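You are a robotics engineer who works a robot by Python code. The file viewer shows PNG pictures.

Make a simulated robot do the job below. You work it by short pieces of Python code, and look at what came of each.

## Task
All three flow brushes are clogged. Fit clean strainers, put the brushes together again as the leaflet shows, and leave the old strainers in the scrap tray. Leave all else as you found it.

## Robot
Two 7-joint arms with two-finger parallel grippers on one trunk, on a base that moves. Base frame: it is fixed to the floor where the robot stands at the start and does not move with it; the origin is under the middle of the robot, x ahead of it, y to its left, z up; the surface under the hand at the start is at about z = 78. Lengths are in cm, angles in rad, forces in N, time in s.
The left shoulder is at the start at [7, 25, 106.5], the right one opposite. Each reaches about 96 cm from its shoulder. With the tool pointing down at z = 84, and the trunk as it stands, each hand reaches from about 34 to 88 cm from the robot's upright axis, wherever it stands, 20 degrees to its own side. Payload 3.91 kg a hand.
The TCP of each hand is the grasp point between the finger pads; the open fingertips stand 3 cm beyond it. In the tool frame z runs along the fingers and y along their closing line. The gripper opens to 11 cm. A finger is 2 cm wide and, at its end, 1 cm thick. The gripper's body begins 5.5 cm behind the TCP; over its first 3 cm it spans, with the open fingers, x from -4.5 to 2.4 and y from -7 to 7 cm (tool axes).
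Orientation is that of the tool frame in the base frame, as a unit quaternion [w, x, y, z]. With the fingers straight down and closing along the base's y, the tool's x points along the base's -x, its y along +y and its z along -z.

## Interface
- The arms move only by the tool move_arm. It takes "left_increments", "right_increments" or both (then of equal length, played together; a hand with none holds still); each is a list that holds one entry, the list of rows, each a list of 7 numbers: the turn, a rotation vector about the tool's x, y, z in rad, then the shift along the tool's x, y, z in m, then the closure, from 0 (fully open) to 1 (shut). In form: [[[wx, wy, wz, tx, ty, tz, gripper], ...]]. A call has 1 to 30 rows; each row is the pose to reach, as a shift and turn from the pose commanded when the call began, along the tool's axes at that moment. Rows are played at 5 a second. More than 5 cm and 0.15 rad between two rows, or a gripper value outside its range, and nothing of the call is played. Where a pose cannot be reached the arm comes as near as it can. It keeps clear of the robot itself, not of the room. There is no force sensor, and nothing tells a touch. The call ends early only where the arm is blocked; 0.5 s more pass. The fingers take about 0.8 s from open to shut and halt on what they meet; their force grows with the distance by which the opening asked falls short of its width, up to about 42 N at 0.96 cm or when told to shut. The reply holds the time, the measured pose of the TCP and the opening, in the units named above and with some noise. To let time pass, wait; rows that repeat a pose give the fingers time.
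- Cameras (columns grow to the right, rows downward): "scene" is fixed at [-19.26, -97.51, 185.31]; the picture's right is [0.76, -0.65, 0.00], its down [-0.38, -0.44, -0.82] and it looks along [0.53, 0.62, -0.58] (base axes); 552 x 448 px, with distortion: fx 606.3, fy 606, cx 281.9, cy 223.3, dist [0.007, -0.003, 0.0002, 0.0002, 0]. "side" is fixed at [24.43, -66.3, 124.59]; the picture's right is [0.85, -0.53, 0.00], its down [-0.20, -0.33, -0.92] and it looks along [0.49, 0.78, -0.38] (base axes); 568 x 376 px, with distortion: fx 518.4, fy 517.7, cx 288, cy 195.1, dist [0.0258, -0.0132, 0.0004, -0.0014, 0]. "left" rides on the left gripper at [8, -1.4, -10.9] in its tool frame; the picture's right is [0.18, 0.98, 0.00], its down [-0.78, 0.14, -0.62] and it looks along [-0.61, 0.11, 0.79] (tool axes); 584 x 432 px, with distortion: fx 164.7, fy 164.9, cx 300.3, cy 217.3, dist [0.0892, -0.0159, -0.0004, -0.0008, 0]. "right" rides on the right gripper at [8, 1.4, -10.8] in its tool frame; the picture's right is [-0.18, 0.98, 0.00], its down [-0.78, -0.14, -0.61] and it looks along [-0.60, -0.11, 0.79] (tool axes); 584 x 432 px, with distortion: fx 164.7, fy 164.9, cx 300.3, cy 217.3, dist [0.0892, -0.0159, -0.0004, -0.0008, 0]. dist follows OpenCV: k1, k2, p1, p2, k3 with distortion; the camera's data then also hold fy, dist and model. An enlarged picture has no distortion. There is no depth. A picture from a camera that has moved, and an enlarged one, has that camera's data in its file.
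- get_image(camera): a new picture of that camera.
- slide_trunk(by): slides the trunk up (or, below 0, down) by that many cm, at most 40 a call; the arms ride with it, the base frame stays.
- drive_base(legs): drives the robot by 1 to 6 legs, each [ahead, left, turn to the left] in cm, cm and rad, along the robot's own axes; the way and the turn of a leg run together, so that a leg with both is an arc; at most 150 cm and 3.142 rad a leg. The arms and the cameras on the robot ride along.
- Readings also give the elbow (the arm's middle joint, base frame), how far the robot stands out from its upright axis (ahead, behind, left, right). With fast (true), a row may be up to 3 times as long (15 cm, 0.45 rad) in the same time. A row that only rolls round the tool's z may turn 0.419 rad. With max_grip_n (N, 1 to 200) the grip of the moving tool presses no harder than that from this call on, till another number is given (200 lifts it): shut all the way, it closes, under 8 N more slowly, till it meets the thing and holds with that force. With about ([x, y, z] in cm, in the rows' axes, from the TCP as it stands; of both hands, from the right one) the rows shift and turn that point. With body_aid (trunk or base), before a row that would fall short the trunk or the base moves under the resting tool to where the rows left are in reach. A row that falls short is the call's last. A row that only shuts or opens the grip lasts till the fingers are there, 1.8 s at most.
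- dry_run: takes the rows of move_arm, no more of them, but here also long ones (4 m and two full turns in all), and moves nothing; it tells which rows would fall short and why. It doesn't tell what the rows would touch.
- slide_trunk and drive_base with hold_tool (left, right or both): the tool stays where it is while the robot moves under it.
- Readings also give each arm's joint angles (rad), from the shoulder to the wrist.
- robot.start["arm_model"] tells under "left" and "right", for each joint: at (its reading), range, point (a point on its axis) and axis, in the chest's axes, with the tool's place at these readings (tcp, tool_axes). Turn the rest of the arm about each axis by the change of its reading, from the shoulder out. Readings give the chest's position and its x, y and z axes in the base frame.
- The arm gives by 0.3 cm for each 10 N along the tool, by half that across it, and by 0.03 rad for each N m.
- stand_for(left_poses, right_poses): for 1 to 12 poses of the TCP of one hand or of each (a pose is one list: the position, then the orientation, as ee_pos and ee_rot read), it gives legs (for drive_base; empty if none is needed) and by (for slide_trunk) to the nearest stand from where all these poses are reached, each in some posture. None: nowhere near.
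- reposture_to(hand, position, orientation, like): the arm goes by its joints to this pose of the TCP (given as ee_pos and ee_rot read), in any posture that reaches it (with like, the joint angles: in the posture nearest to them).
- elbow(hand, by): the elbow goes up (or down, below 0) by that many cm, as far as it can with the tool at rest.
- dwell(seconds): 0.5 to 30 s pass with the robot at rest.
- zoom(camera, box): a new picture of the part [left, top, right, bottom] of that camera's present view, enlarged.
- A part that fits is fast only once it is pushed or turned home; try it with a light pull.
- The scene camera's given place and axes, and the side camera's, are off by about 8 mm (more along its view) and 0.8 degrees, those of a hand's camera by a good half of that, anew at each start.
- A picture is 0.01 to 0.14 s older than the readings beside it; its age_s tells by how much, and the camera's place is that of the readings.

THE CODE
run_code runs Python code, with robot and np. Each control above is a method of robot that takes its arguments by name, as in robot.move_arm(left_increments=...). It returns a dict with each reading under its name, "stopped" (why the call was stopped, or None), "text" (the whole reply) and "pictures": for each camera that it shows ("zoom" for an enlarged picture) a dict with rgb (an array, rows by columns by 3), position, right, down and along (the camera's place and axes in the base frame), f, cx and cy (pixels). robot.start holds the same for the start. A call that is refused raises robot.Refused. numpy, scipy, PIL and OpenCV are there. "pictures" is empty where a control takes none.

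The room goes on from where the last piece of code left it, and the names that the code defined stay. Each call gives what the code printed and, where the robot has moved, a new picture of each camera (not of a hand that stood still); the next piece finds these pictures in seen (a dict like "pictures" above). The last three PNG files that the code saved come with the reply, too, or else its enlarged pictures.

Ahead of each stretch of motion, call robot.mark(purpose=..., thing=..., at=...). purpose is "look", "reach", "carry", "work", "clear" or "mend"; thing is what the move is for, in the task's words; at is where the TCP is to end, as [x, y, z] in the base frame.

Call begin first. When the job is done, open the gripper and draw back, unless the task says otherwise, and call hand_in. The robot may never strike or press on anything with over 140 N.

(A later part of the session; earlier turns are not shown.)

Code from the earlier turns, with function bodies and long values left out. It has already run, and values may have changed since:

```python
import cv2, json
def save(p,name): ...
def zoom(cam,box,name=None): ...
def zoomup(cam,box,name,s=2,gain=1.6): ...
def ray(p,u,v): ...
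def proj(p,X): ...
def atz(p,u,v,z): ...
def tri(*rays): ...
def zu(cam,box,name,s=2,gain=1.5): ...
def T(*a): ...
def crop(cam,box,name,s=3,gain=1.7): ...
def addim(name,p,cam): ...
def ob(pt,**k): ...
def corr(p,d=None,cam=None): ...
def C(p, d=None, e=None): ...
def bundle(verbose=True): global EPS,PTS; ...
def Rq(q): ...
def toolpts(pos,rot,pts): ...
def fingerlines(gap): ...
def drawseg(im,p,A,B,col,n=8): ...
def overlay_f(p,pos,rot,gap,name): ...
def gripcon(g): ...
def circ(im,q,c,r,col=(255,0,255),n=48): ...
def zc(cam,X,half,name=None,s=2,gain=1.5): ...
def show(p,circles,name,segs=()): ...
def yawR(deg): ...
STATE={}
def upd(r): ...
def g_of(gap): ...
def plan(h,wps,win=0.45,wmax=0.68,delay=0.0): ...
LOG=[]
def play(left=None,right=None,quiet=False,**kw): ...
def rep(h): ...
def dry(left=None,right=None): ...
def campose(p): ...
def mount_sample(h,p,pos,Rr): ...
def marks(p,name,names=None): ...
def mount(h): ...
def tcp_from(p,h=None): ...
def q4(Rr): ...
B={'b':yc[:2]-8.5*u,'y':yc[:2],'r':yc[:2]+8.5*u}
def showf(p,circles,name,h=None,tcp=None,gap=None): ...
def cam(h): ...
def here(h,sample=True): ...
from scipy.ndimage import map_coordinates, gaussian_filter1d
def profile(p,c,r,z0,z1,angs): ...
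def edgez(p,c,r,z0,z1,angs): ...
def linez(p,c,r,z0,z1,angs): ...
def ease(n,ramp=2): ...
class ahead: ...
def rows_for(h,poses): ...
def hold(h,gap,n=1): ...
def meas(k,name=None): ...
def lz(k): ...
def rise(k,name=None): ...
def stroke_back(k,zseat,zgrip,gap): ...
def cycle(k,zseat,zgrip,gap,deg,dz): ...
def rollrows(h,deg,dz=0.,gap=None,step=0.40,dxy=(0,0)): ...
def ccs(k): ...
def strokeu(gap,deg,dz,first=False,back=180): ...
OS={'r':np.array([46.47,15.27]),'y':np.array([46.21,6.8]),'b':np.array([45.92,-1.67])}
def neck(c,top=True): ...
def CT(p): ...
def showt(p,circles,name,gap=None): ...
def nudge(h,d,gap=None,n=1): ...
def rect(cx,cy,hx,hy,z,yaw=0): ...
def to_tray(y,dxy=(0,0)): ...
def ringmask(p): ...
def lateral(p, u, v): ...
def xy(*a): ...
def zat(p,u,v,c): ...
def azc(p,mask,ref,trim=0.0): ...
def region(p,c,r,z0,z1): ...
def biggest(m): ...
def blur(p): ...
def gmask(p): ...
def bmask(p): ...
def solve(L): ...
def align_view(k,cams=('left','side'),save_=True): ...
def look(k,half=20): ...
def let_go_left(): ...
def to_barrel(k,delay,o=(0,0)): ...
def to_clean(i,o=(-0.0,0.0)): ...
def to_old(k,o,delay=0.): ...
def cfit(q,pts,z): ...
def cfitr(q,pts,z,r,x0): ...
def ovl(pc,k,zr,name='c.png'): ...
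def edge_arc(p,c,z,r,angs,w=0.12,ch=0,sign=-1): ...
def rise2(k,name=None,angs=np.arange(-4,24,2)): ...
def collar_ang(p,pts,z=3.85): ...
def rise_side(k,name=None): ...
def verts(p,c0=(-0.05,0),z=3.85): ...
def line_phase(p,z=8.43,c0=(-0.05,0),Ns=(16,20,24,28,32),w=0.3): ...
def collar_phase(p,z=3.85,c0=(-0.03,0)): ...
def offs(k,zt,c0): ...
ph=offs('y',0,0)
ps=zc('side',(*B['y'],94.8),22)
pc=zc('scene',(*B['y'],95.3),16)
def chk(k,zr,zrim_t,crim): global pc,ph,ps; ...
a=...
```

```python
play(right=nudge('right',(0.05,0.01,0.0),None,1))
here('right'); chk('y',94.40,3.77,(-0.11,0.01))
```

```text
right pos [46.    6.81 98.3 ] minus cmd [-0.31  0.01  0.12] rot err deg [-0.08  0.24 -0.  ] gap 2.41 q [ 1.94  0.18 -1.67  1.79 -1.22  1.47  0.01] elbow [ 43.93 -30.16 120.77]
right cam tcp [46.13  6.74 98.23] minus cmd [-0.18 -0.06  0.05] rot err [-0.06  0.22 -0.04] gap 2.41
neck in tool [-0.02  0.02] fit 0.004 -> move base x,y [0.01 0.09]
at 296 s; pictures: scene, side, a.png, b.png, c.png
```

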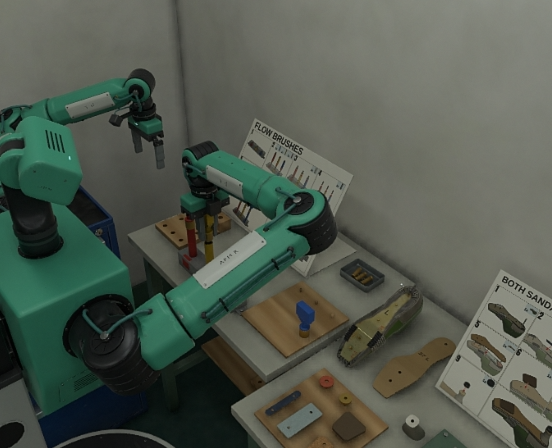

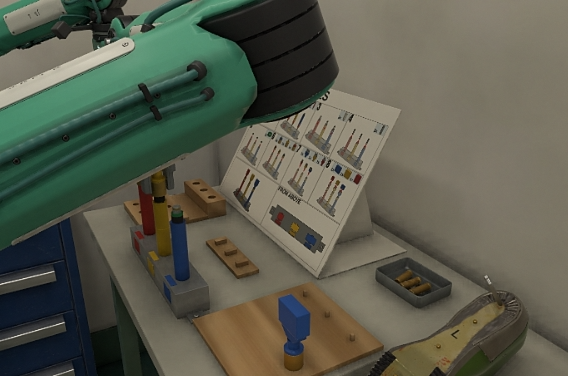

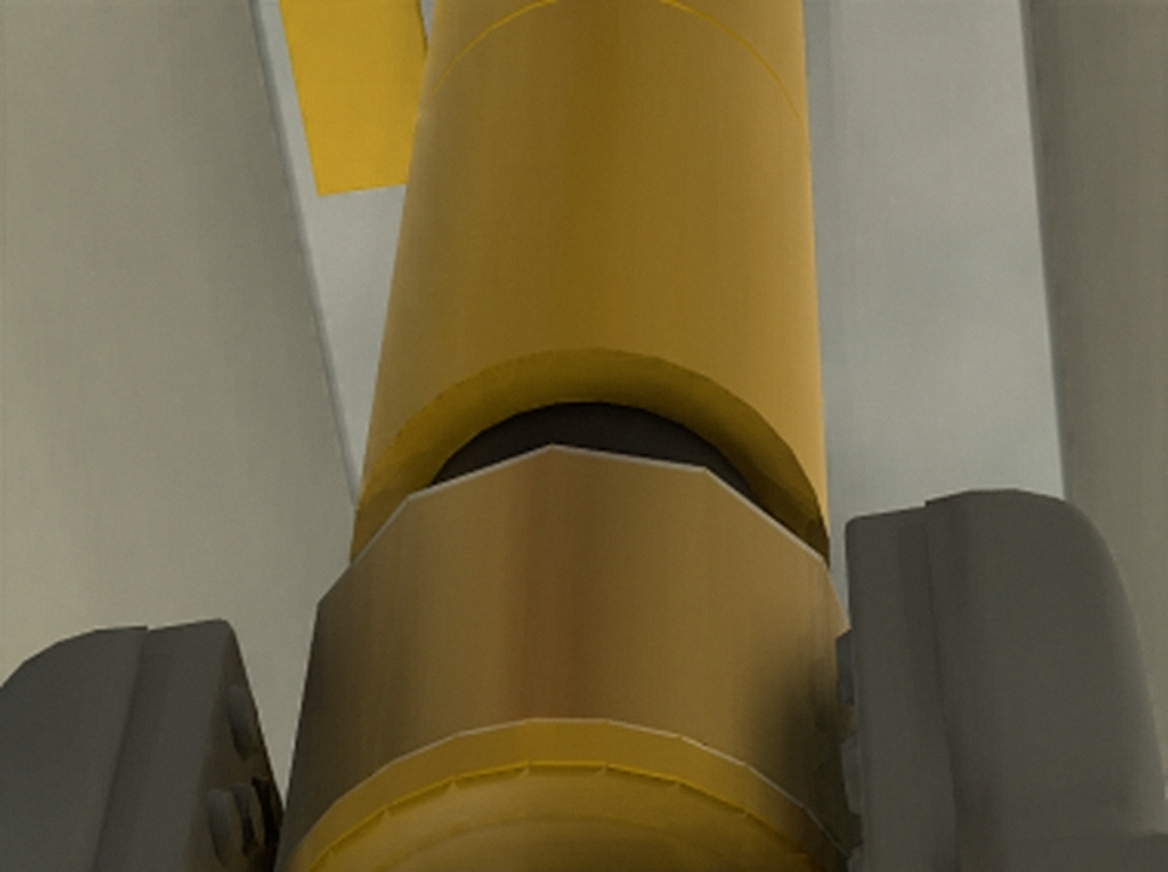

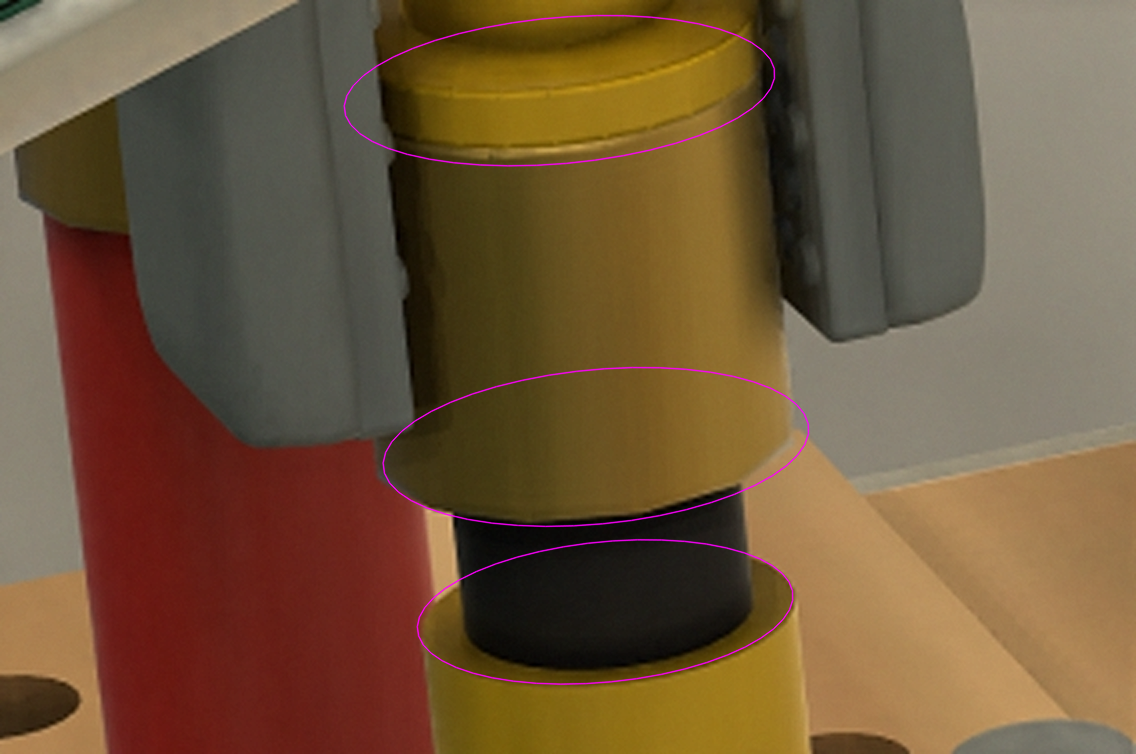

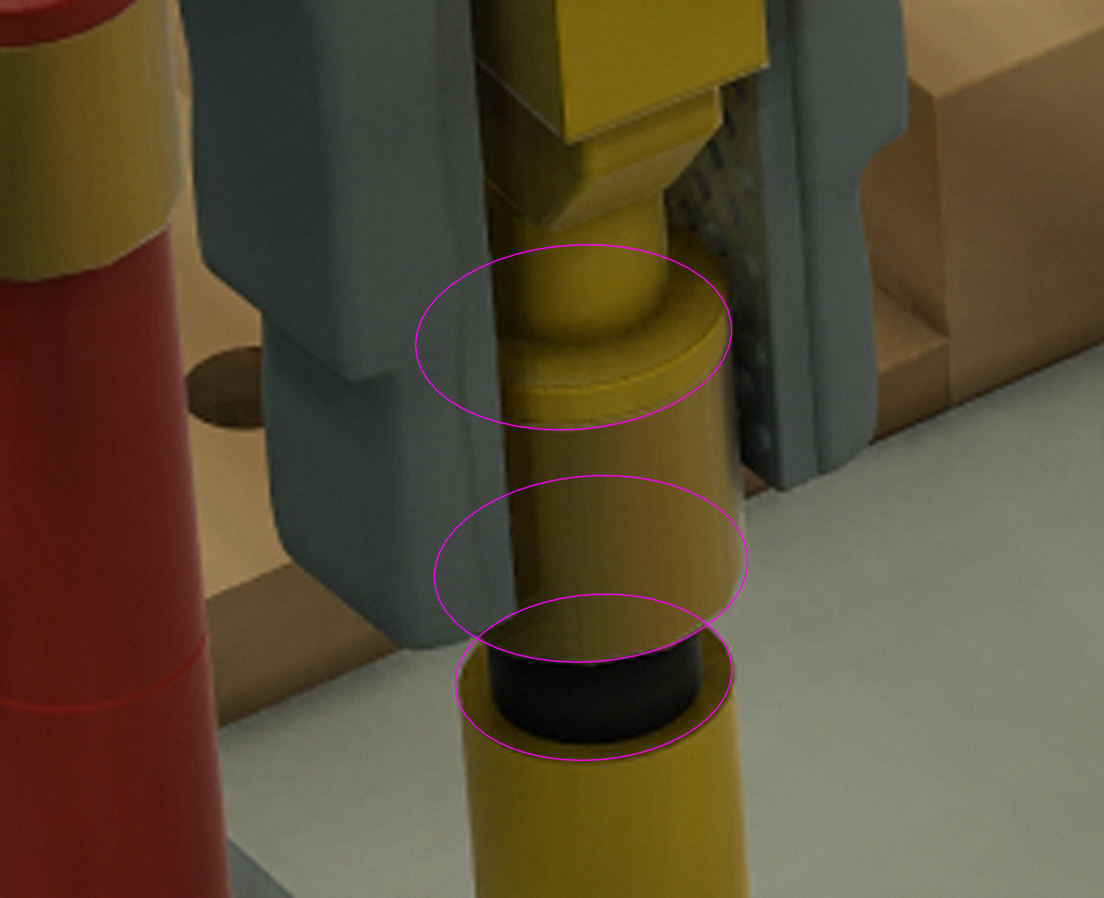

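```python
with ahead('right') as a:
    a.add(nudge('right',(-0.01,0.02,-0.14),None,1)); a.add(nudge('right',(0,0,-0.22),None,2))
play(right=a.rows)
here('right'); chk('y',94.05,3.77,(-0.11,0.01))
```

```text
right pos [46.07  6.94 98.07] minus cmd [-0.23  0.12  0.25] rot err deg [-0.08  0.24 -0.  ] gap 2.41 q [ 1.94  0.18 -1.67  1.79 -1.23  1.46  0.01] elbow [ 44.25 -30.22 120.59]
right cam tcp [46.14  6.83 98.02] minus cmd [-0.16  0.01  0.2 ] rot err [-0.12  0.25 -0.12] gap 2.41
neck in tool [-0.08 -0.05] fit 0.058 -> move base x,y [-0.06  0.03]
at 297 s; pictures: scene, side, a.png, b.png, c.png
```

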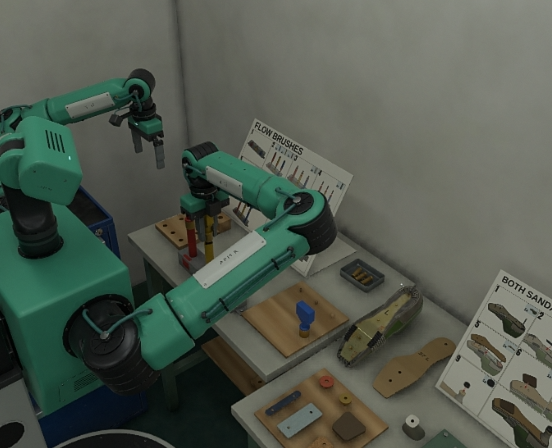

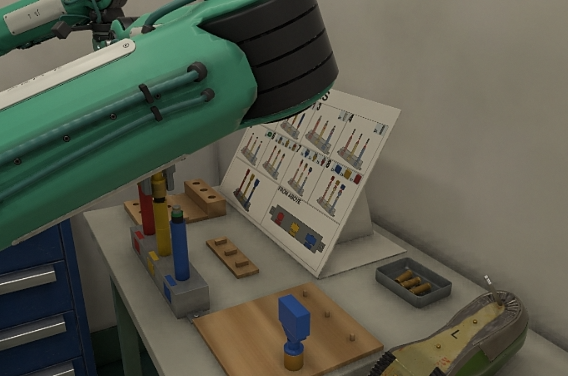

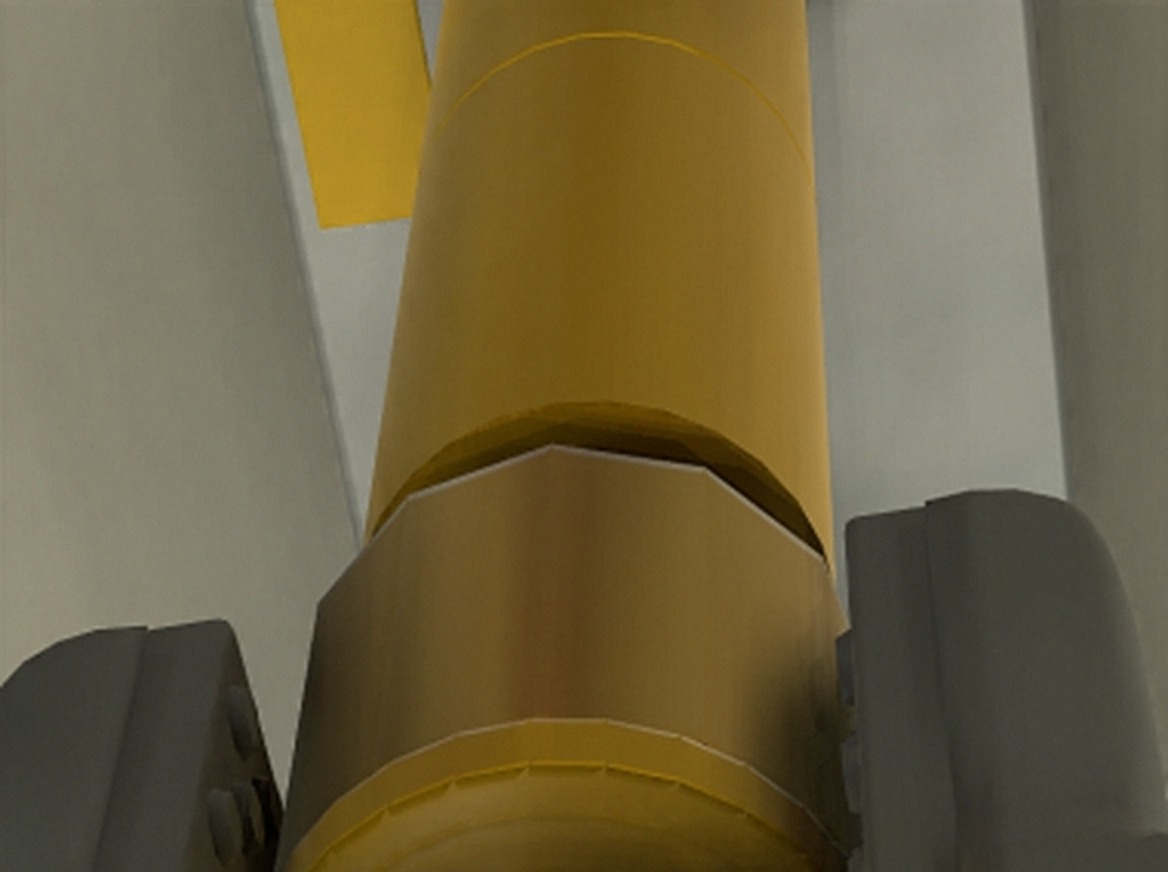

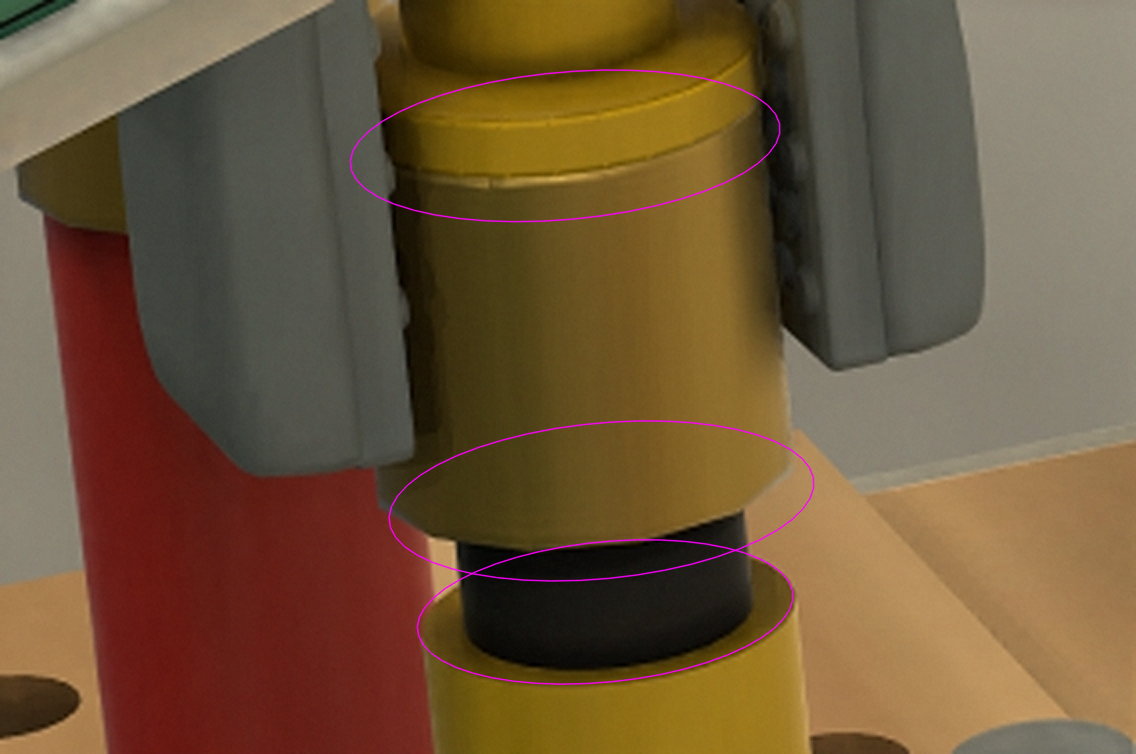

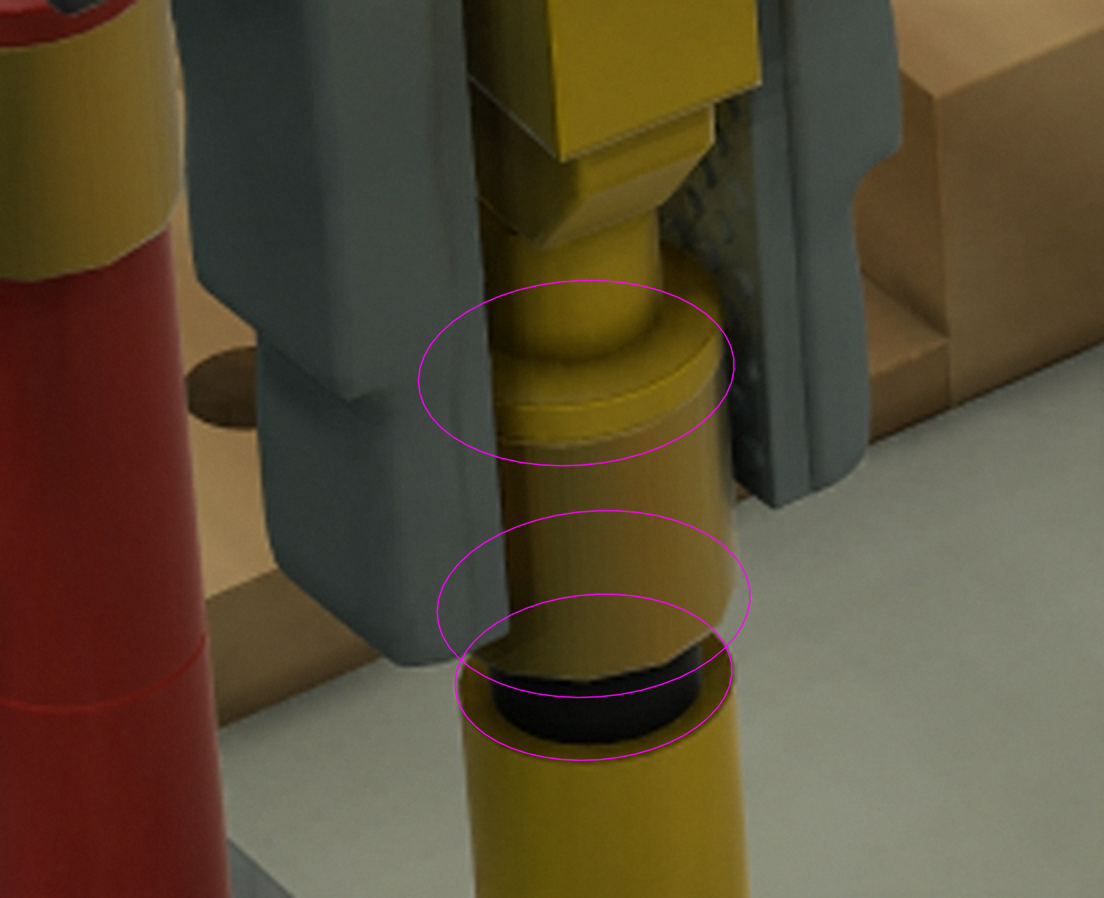

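```python
im=np.clip(ph['rgb'][340:600,320:880].astype(float)*1.7,0,255).astype(np.uint8); save(cv2.resize(im,None,fx=2,fy=2,interpolation=cv2.INTER_CUBIC),'a.png')
im=np.clip(ps['rgb'][420:700,340:860].astype(float)*1.5,0,255).astype(np.uint8); save(cv2.resize(im,None,fx=2,fy=2,interpolation=cv2.INTER_CUBIC),'b.png')
im=np.clip(pc['rgb'][560:800,400:800].astype(float)*1.7,0,255).astype(np.uint8); save(cv2.resize(im,None,fx=3,fy=3,interpolation=cv2.INTER_CUBIC),'c.png')
print(LOG[-1])
```

```text
time_s: 297.2
left_ee_pos: [49.94, 40.23, 104.34]
left_ee_rot: [0.001, 0.0, 1.0, 0.0]
left_finger_gap: 10.78
left_joint angles: [1.855, 1.213, -1.452, 1.899, -1.347, 1.897, -2.412]
left_elbow: [22.27, 61.8, 110.9]
right_ee_pos: [46.07, 6.94, 98.07]
right_ee_rot: [-0.001, 0.707, 0.707, -0.002]
right_finger_gap: 2.41
right_joint angles: [1.937, 0.176, -1.669, 1.792, -1.225, 1.464, 0.009]
right_elbow: [44.25, -30.22, 120.59]
right joints allow a turn about the tool's z of: [3.84, -2.967]
trunk travel left (down, up): [-50.0, 44.0]
robot x, y, heading: [0.04, 0.07, 0.0]
stands out: [55.5, 29.0, 69.4, 35.7]
chest position: [0.49, 0.24, 106.32]
chest axes: [[1.0, 0.0, -0.0036], [0.0, 1.0, -0.0017], [0.0036, 0.0017, 1.0]]
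at 297 s; pictures: a.png, b.png, c.png
```

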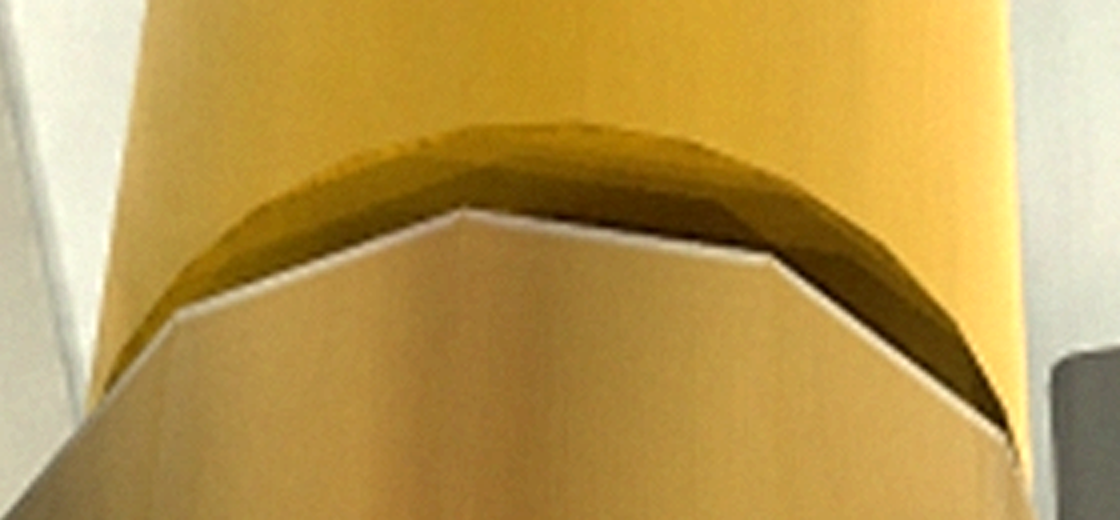

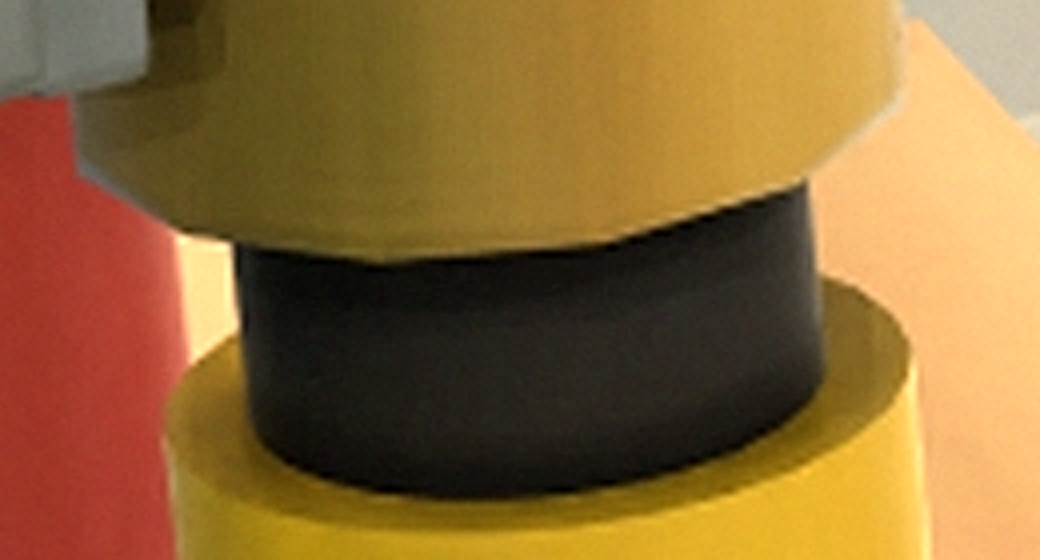

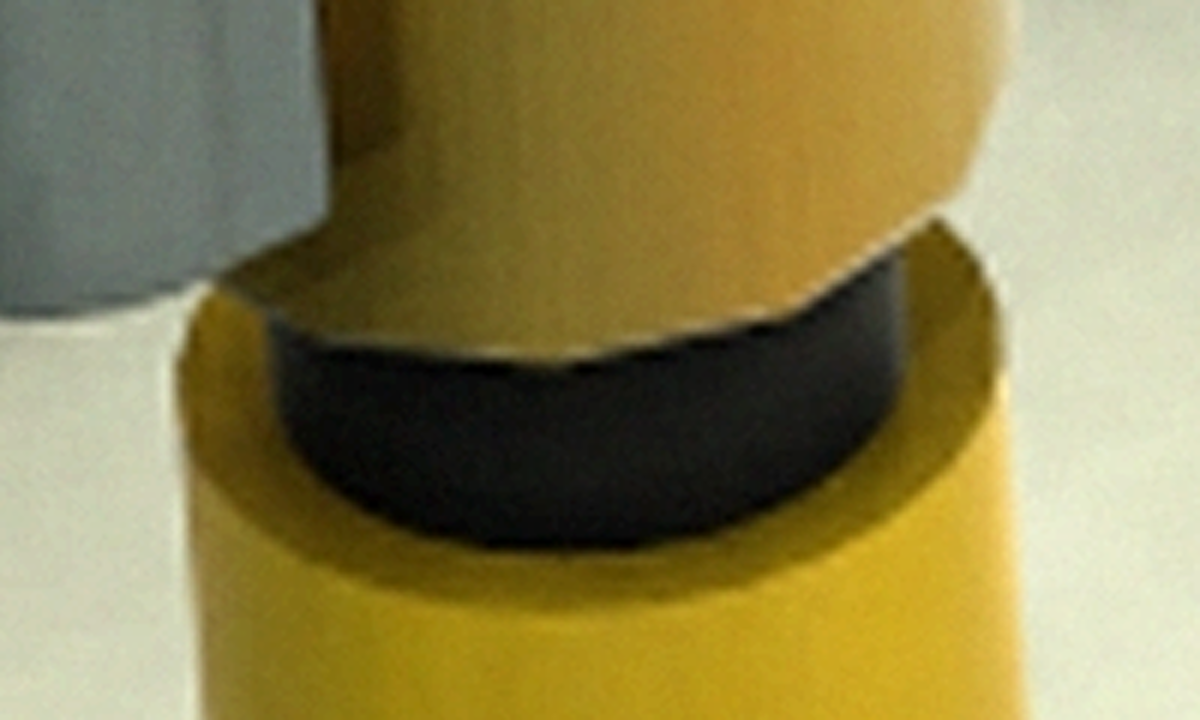

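```python
def f2(pts,o,s): return [((u+.5)/s-.5+o[0],(v+.5)/s-.5+o[1]) for u,v in pts]
shp=f2([(104,392),(182,277),(250,210),(462,125),(580,122),(690,138),(795,180),(885,245),(955,325),(1008,430)],(320,340),2)
sv=f2([(77,165),(181,233),(385,263),(615,244),(808,176),(903,100)],(340,420),2)
ssh=f2([(163,420),(913,355),(520,531)],(340,420),2)
cv_=f2([(320,345),(555,360),(790,312),(965,190)],(400,560),3)
csh=f2([(174,375),(1003,335),(565,617)],(400,560),3)
for zr in (94.15,94.2,94.25,94.3):
    a=cfitr(CT(ph),shp,3.77+zr-93.33,1.097,[0,0])[0]
    s=cfitr(C(ps),sv,zr,1.24,OS['y'])[0]-cfitr(C(ps),ssh,93.33,1.097,OS['y'])[0]
    c=cfitr(C(pc),cv_,zr,1.24,OS['y'])[0]-cfitr(C(pc),csh,93.33,1.097,OS['y'])[0]
    print(zr,'collar minus barrel: hand',np.round([0.01-a[1],-0.11-a[0]],3),'side',s.round(3),'scene',c.round(3))
```

```text
94.15 collar minus barrel: hand [-0.02  0.04] side [0.03 0.29] scene [0.04 0.18]
94.2 collar minus barrel: hand [-0.01  0.06] side [-0.    0.17] scene [0.01 0.12]
94.25 collar minus barrel: hand [-0.01  0.08] side [-0.04  0.06] scene [-0.03  0.07]
94.3 collar minus barrel: hand [-0.   0.1] side [-0.07 -0.06] scene [-0.07  0.01]
at 297 s; pictures: none, as the robot has not moved
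```

```python
robot.mark(purpose='work',thing='seat the yellow collar on the neck',at=[46.33,6.66,97.78])
play(right=nudge('right',(0.04,-0.16,-0.04),None,2))
here('right'); chk('y',94.05,3.77,(-0.11,0.01))
```

```text
right pos [46.19  6.83 97.95] minus cmd [-0.15  0.17  0.17] rot err deg [-0.08  0.24 -0.  ] gap 2.41 q [ 1.94  0.18 -1.67  1.79 -1.23  1.46  0.01] elbow [ 44.34 -30.28 120.14]
right cam tcp [46.32  6.62 97.94] minus cmd [-0.02 -0.04  0.16] rot err [-0.12  0.08 -0.  ] gap 2.41
neck in tool [-0.03 -0.06] fit 0.053 -> move base x,y [-0.07  0.08]
at 298 s; pictures: scene, side, a.png, b.png, c.png
```

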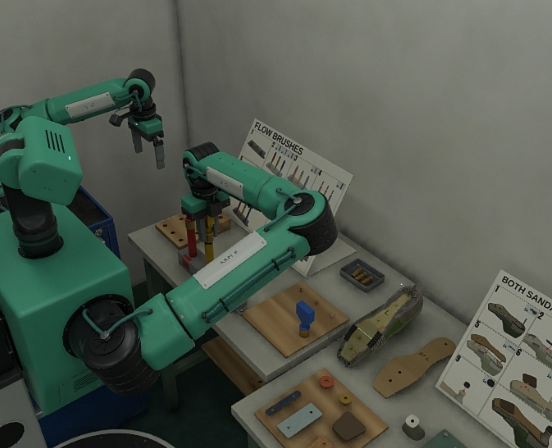

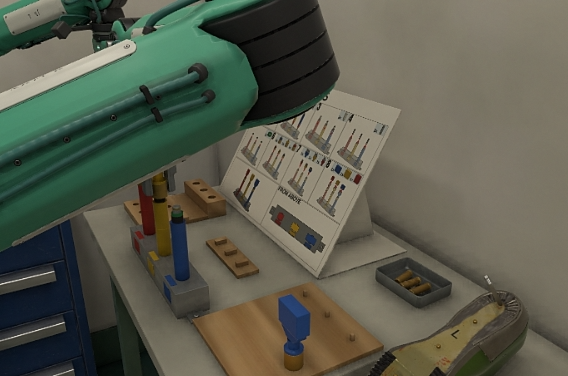

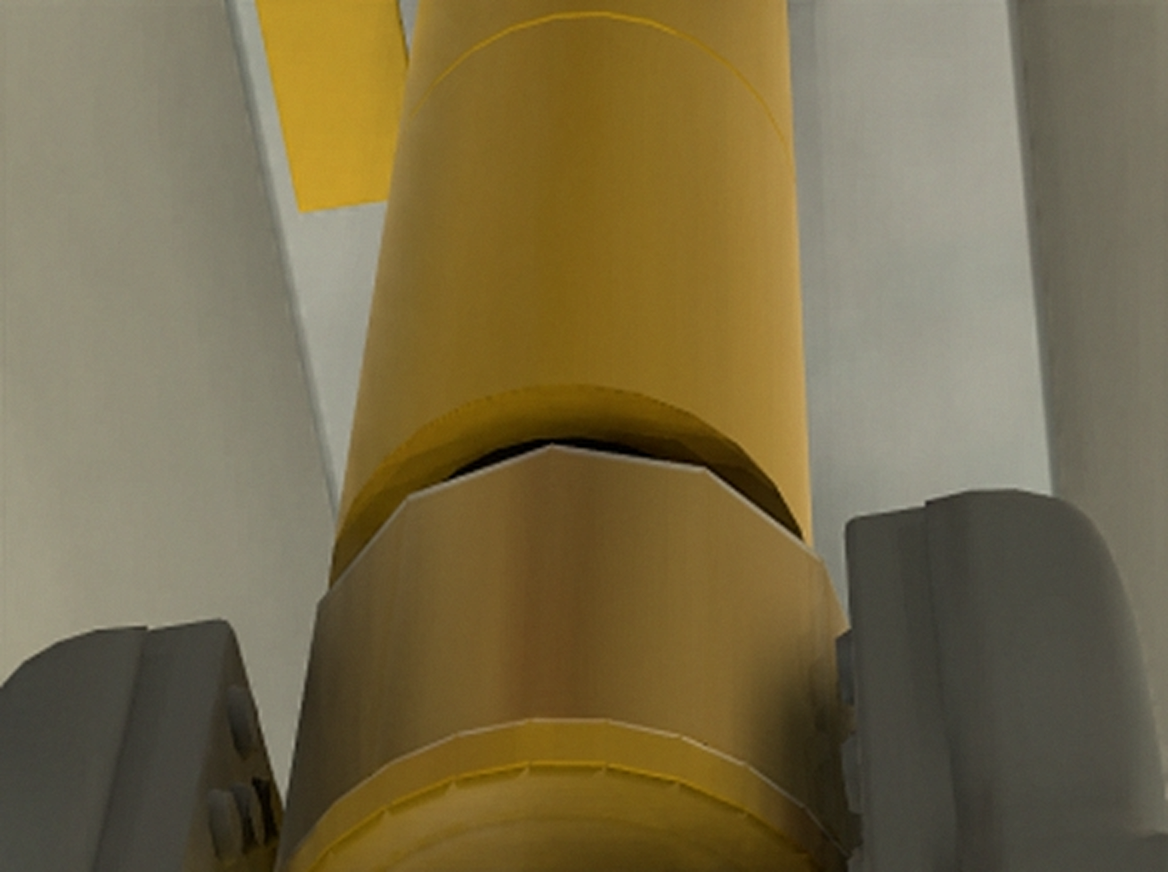

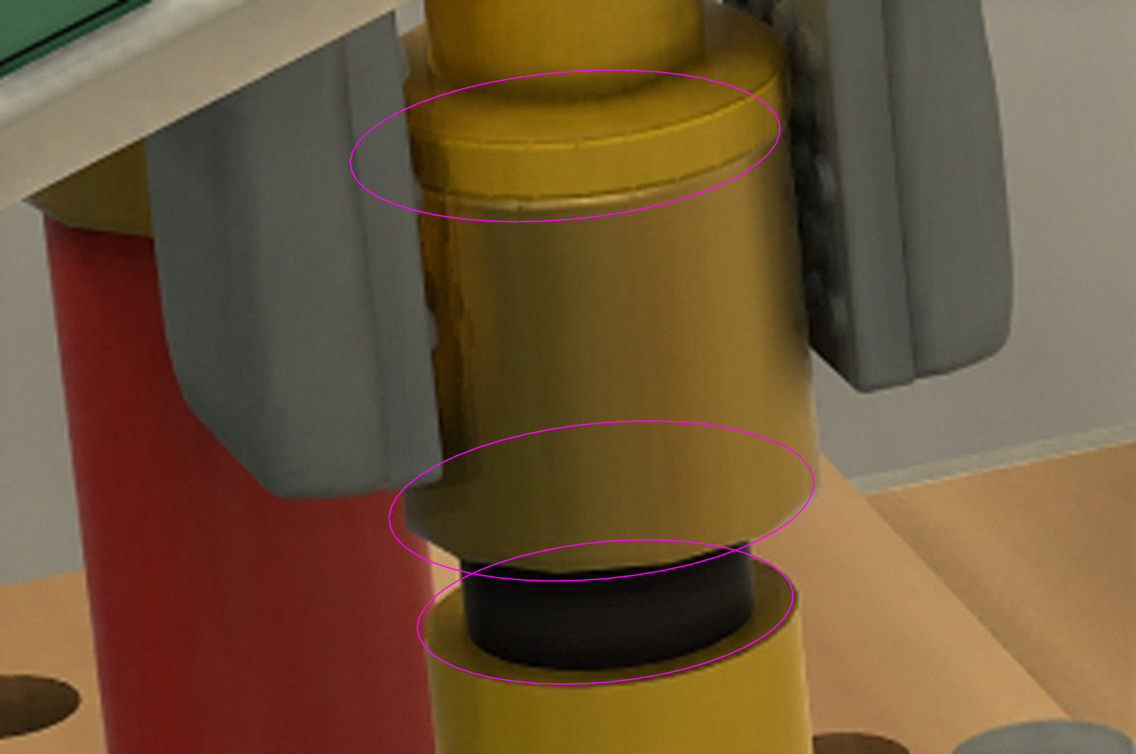

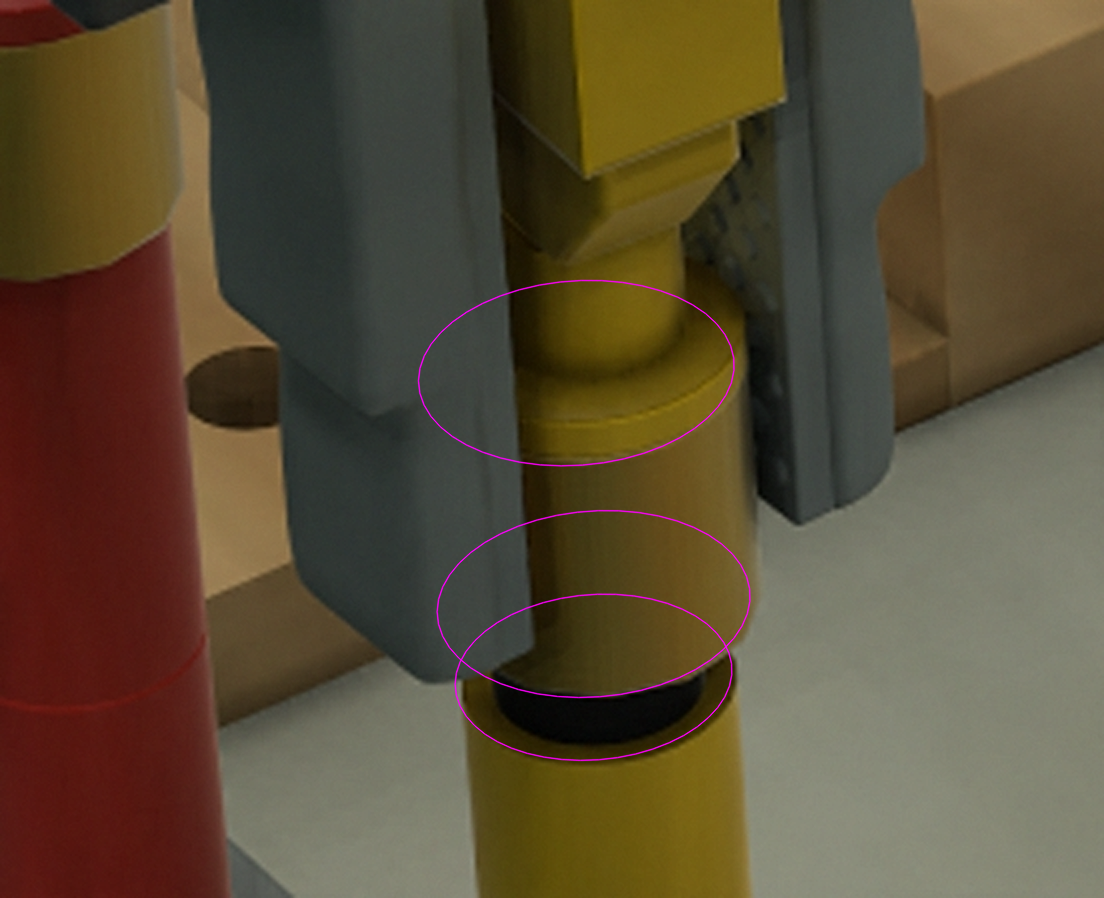

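```python
robot.mark(purpose='work',thing='screw the yellow collar on',at=[46.29,6.77,97.1])
with ahead('right') as a:
    a.add(nudge('right',(-0.04,0.10,-0.32),None,2)); a.add(rollrows('right',-160,dz=-0.07,dxy=(0,-0.04)))
play(right=a.rows)
rise2('y'); rise_side('y','b.png')
p=zu('right',[276,160,318,196],'a.png'); p['cam']='right'; print(collar_phase(p,z=3.77,c0=(-0.1,0)))
pc=zc('scene',(*B['y'],95.3),16); ovl(pc,'y',93.76)
```

```text
right pos [46.16  6.7  97.55] minus cmd [-0.14 -0.02  0.16] rot err deg [ 0.16  0.03 -0.05] gap 2.41 q [ 2.27  0.08 -2.03  1.8  -0.9   1.12  2.62] elbow [ 38.25 -26.27 131.7 ]
y edge 95.9 line 88.715 rise 0.335
y edge 95.99499999999937 rim 93.36999999999958
(array([-0.11,  0.  ]), np.float64(4.04), 0.0011)
at 300 s; pictures: scene, right, side, b.png, a.png, c.png
```

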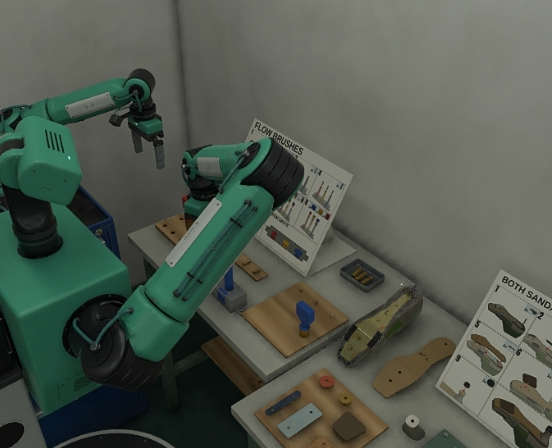

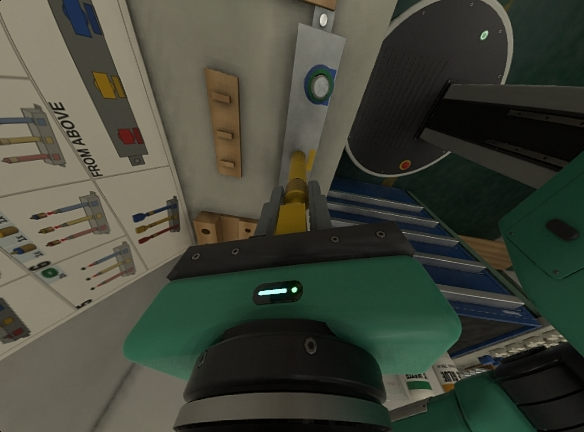

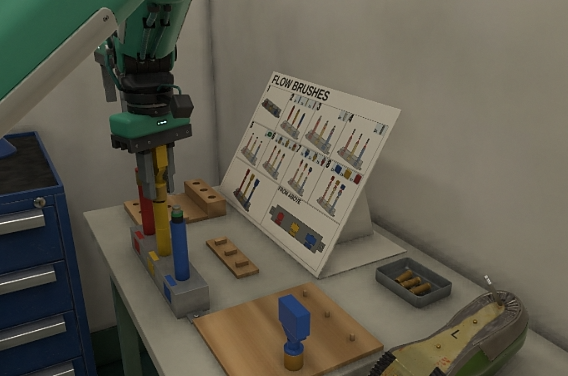

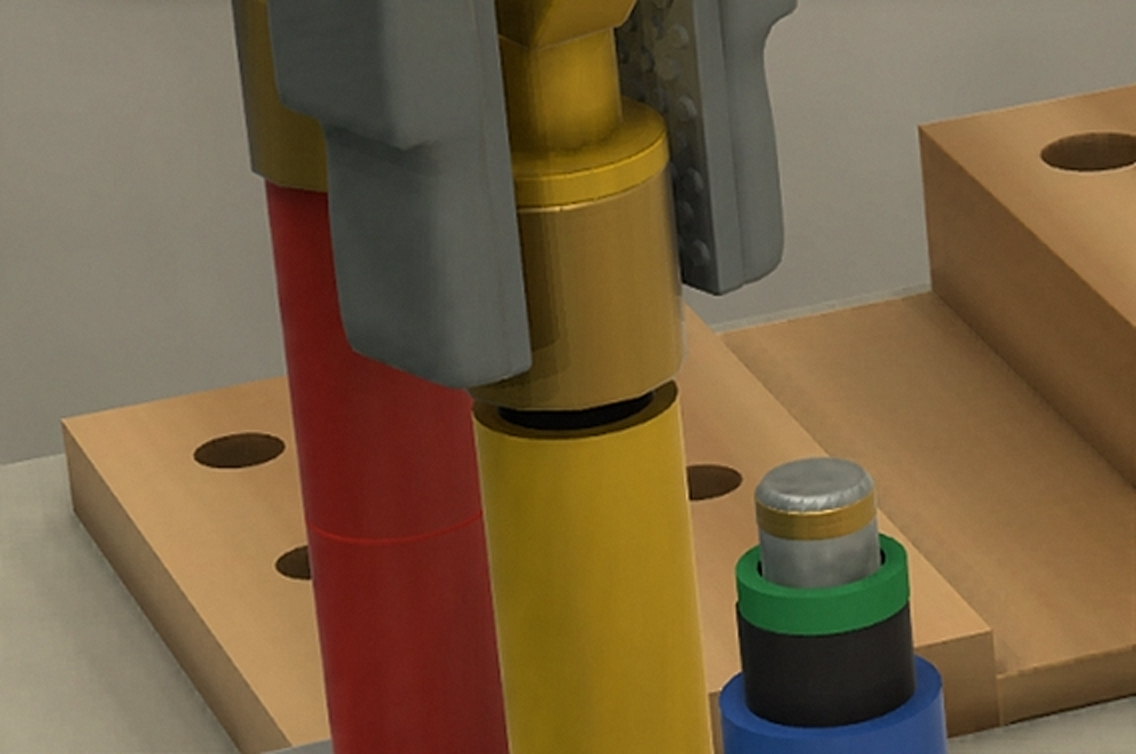

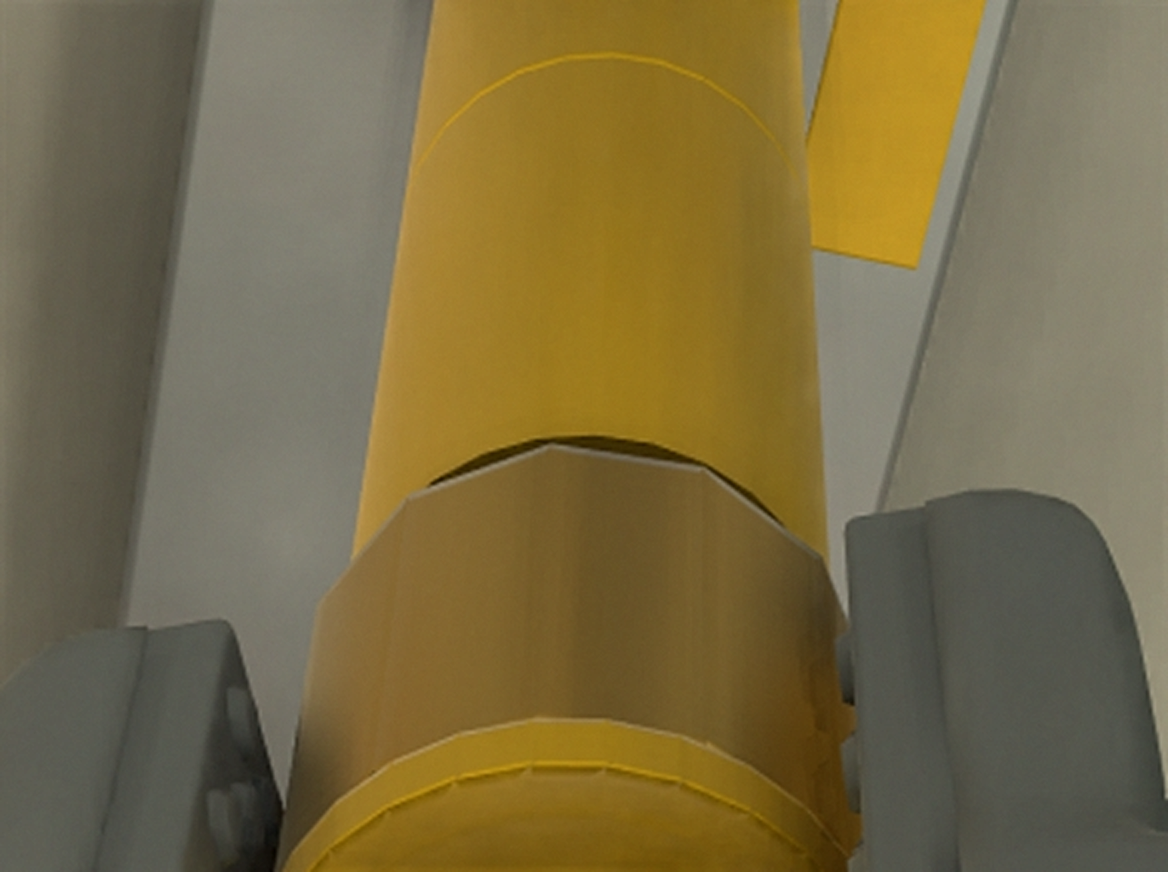

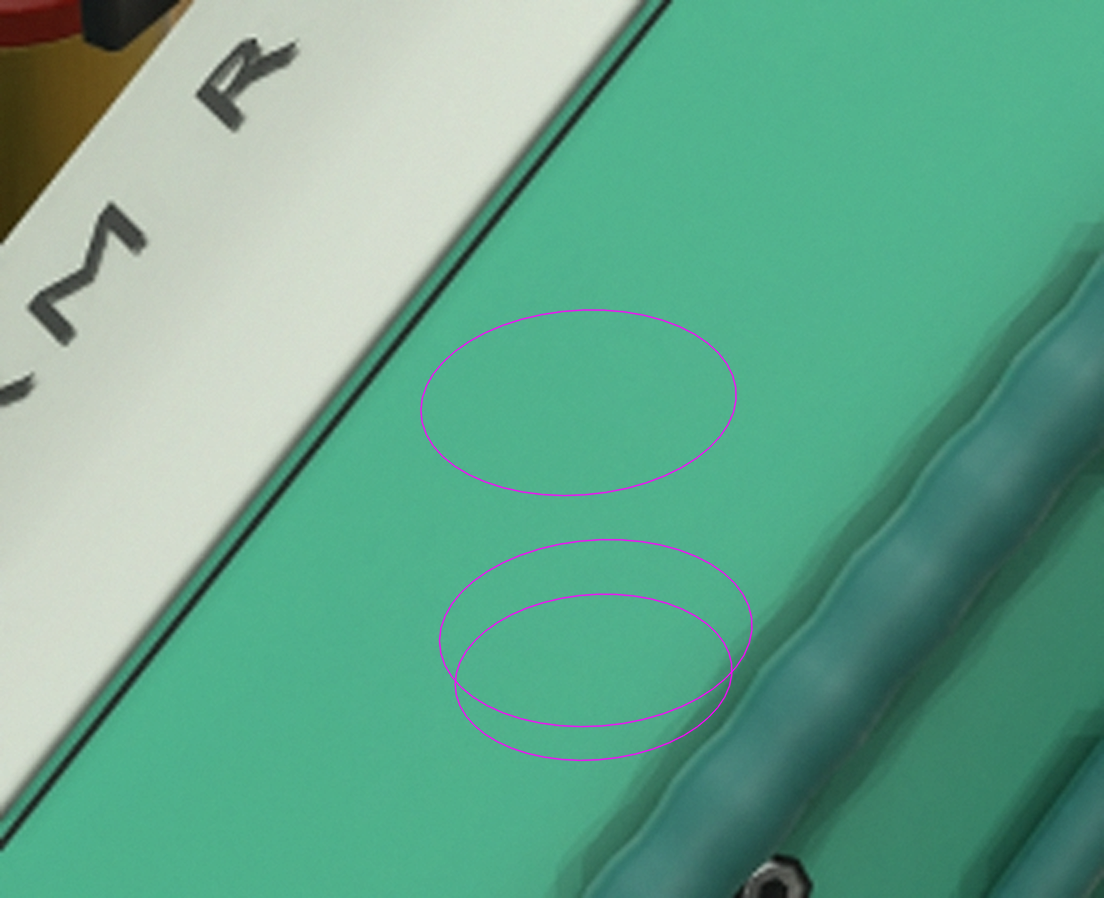

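```python
def rise_s(k,name=None):
    p=zc('side',(*B[k],92.5),50,name)
    zs,f=profile(p,B[k],1.22,95.35,96.2,np.arange(-6,24,2)); g=np.abs(gaussian_filter1d(f[:,2],4,order=1)); e=zs[np.argmax(g)]
    l=linez(p,B[k],1.1,88.3,89.8,np.arange(-50,-10,2))
    print(k,'side: edge',round(e,3),'line',round(l,3),'elbow',STATE['right']['elbow'])
    return e
e0=rise_s('y')
for i,dz in enumerate((-0.06,-0.08)):
    strokeu(5.1,-180,dz,back=-180); rise_s('y','b.png')
p=zu('right',[276,160,318,196],'a.png'); p['cam']='right'; print(collar_phase(p,z=3.77,c0=(-0.1,0)))
```

```text
y side: edge 96.06 line 88.8 elbow [ 38.25 -26.27 131.7 ]
stroke -180 pos [46.22  6.8  97.41] gap 2.41 j7 2.623 rot err [ 0.07  0.09 -0.05]
y side: edge 95.99 line 88.805 elbow [ 38.56 -26.65 131.12]
stroke -180 pos [46.17  6.78 97.34] gap 2.41 j7 2.621 rot err [0.1  0.35 0.11]
y side: edge 95.845 line 88.79 elbow [ 38.4  -26.75 131.15]
(array([ 0.03, -0.01]), np.float64(4.78), 0.0019)
at 312 s; pictures: scene, side, b.png, a.png
```

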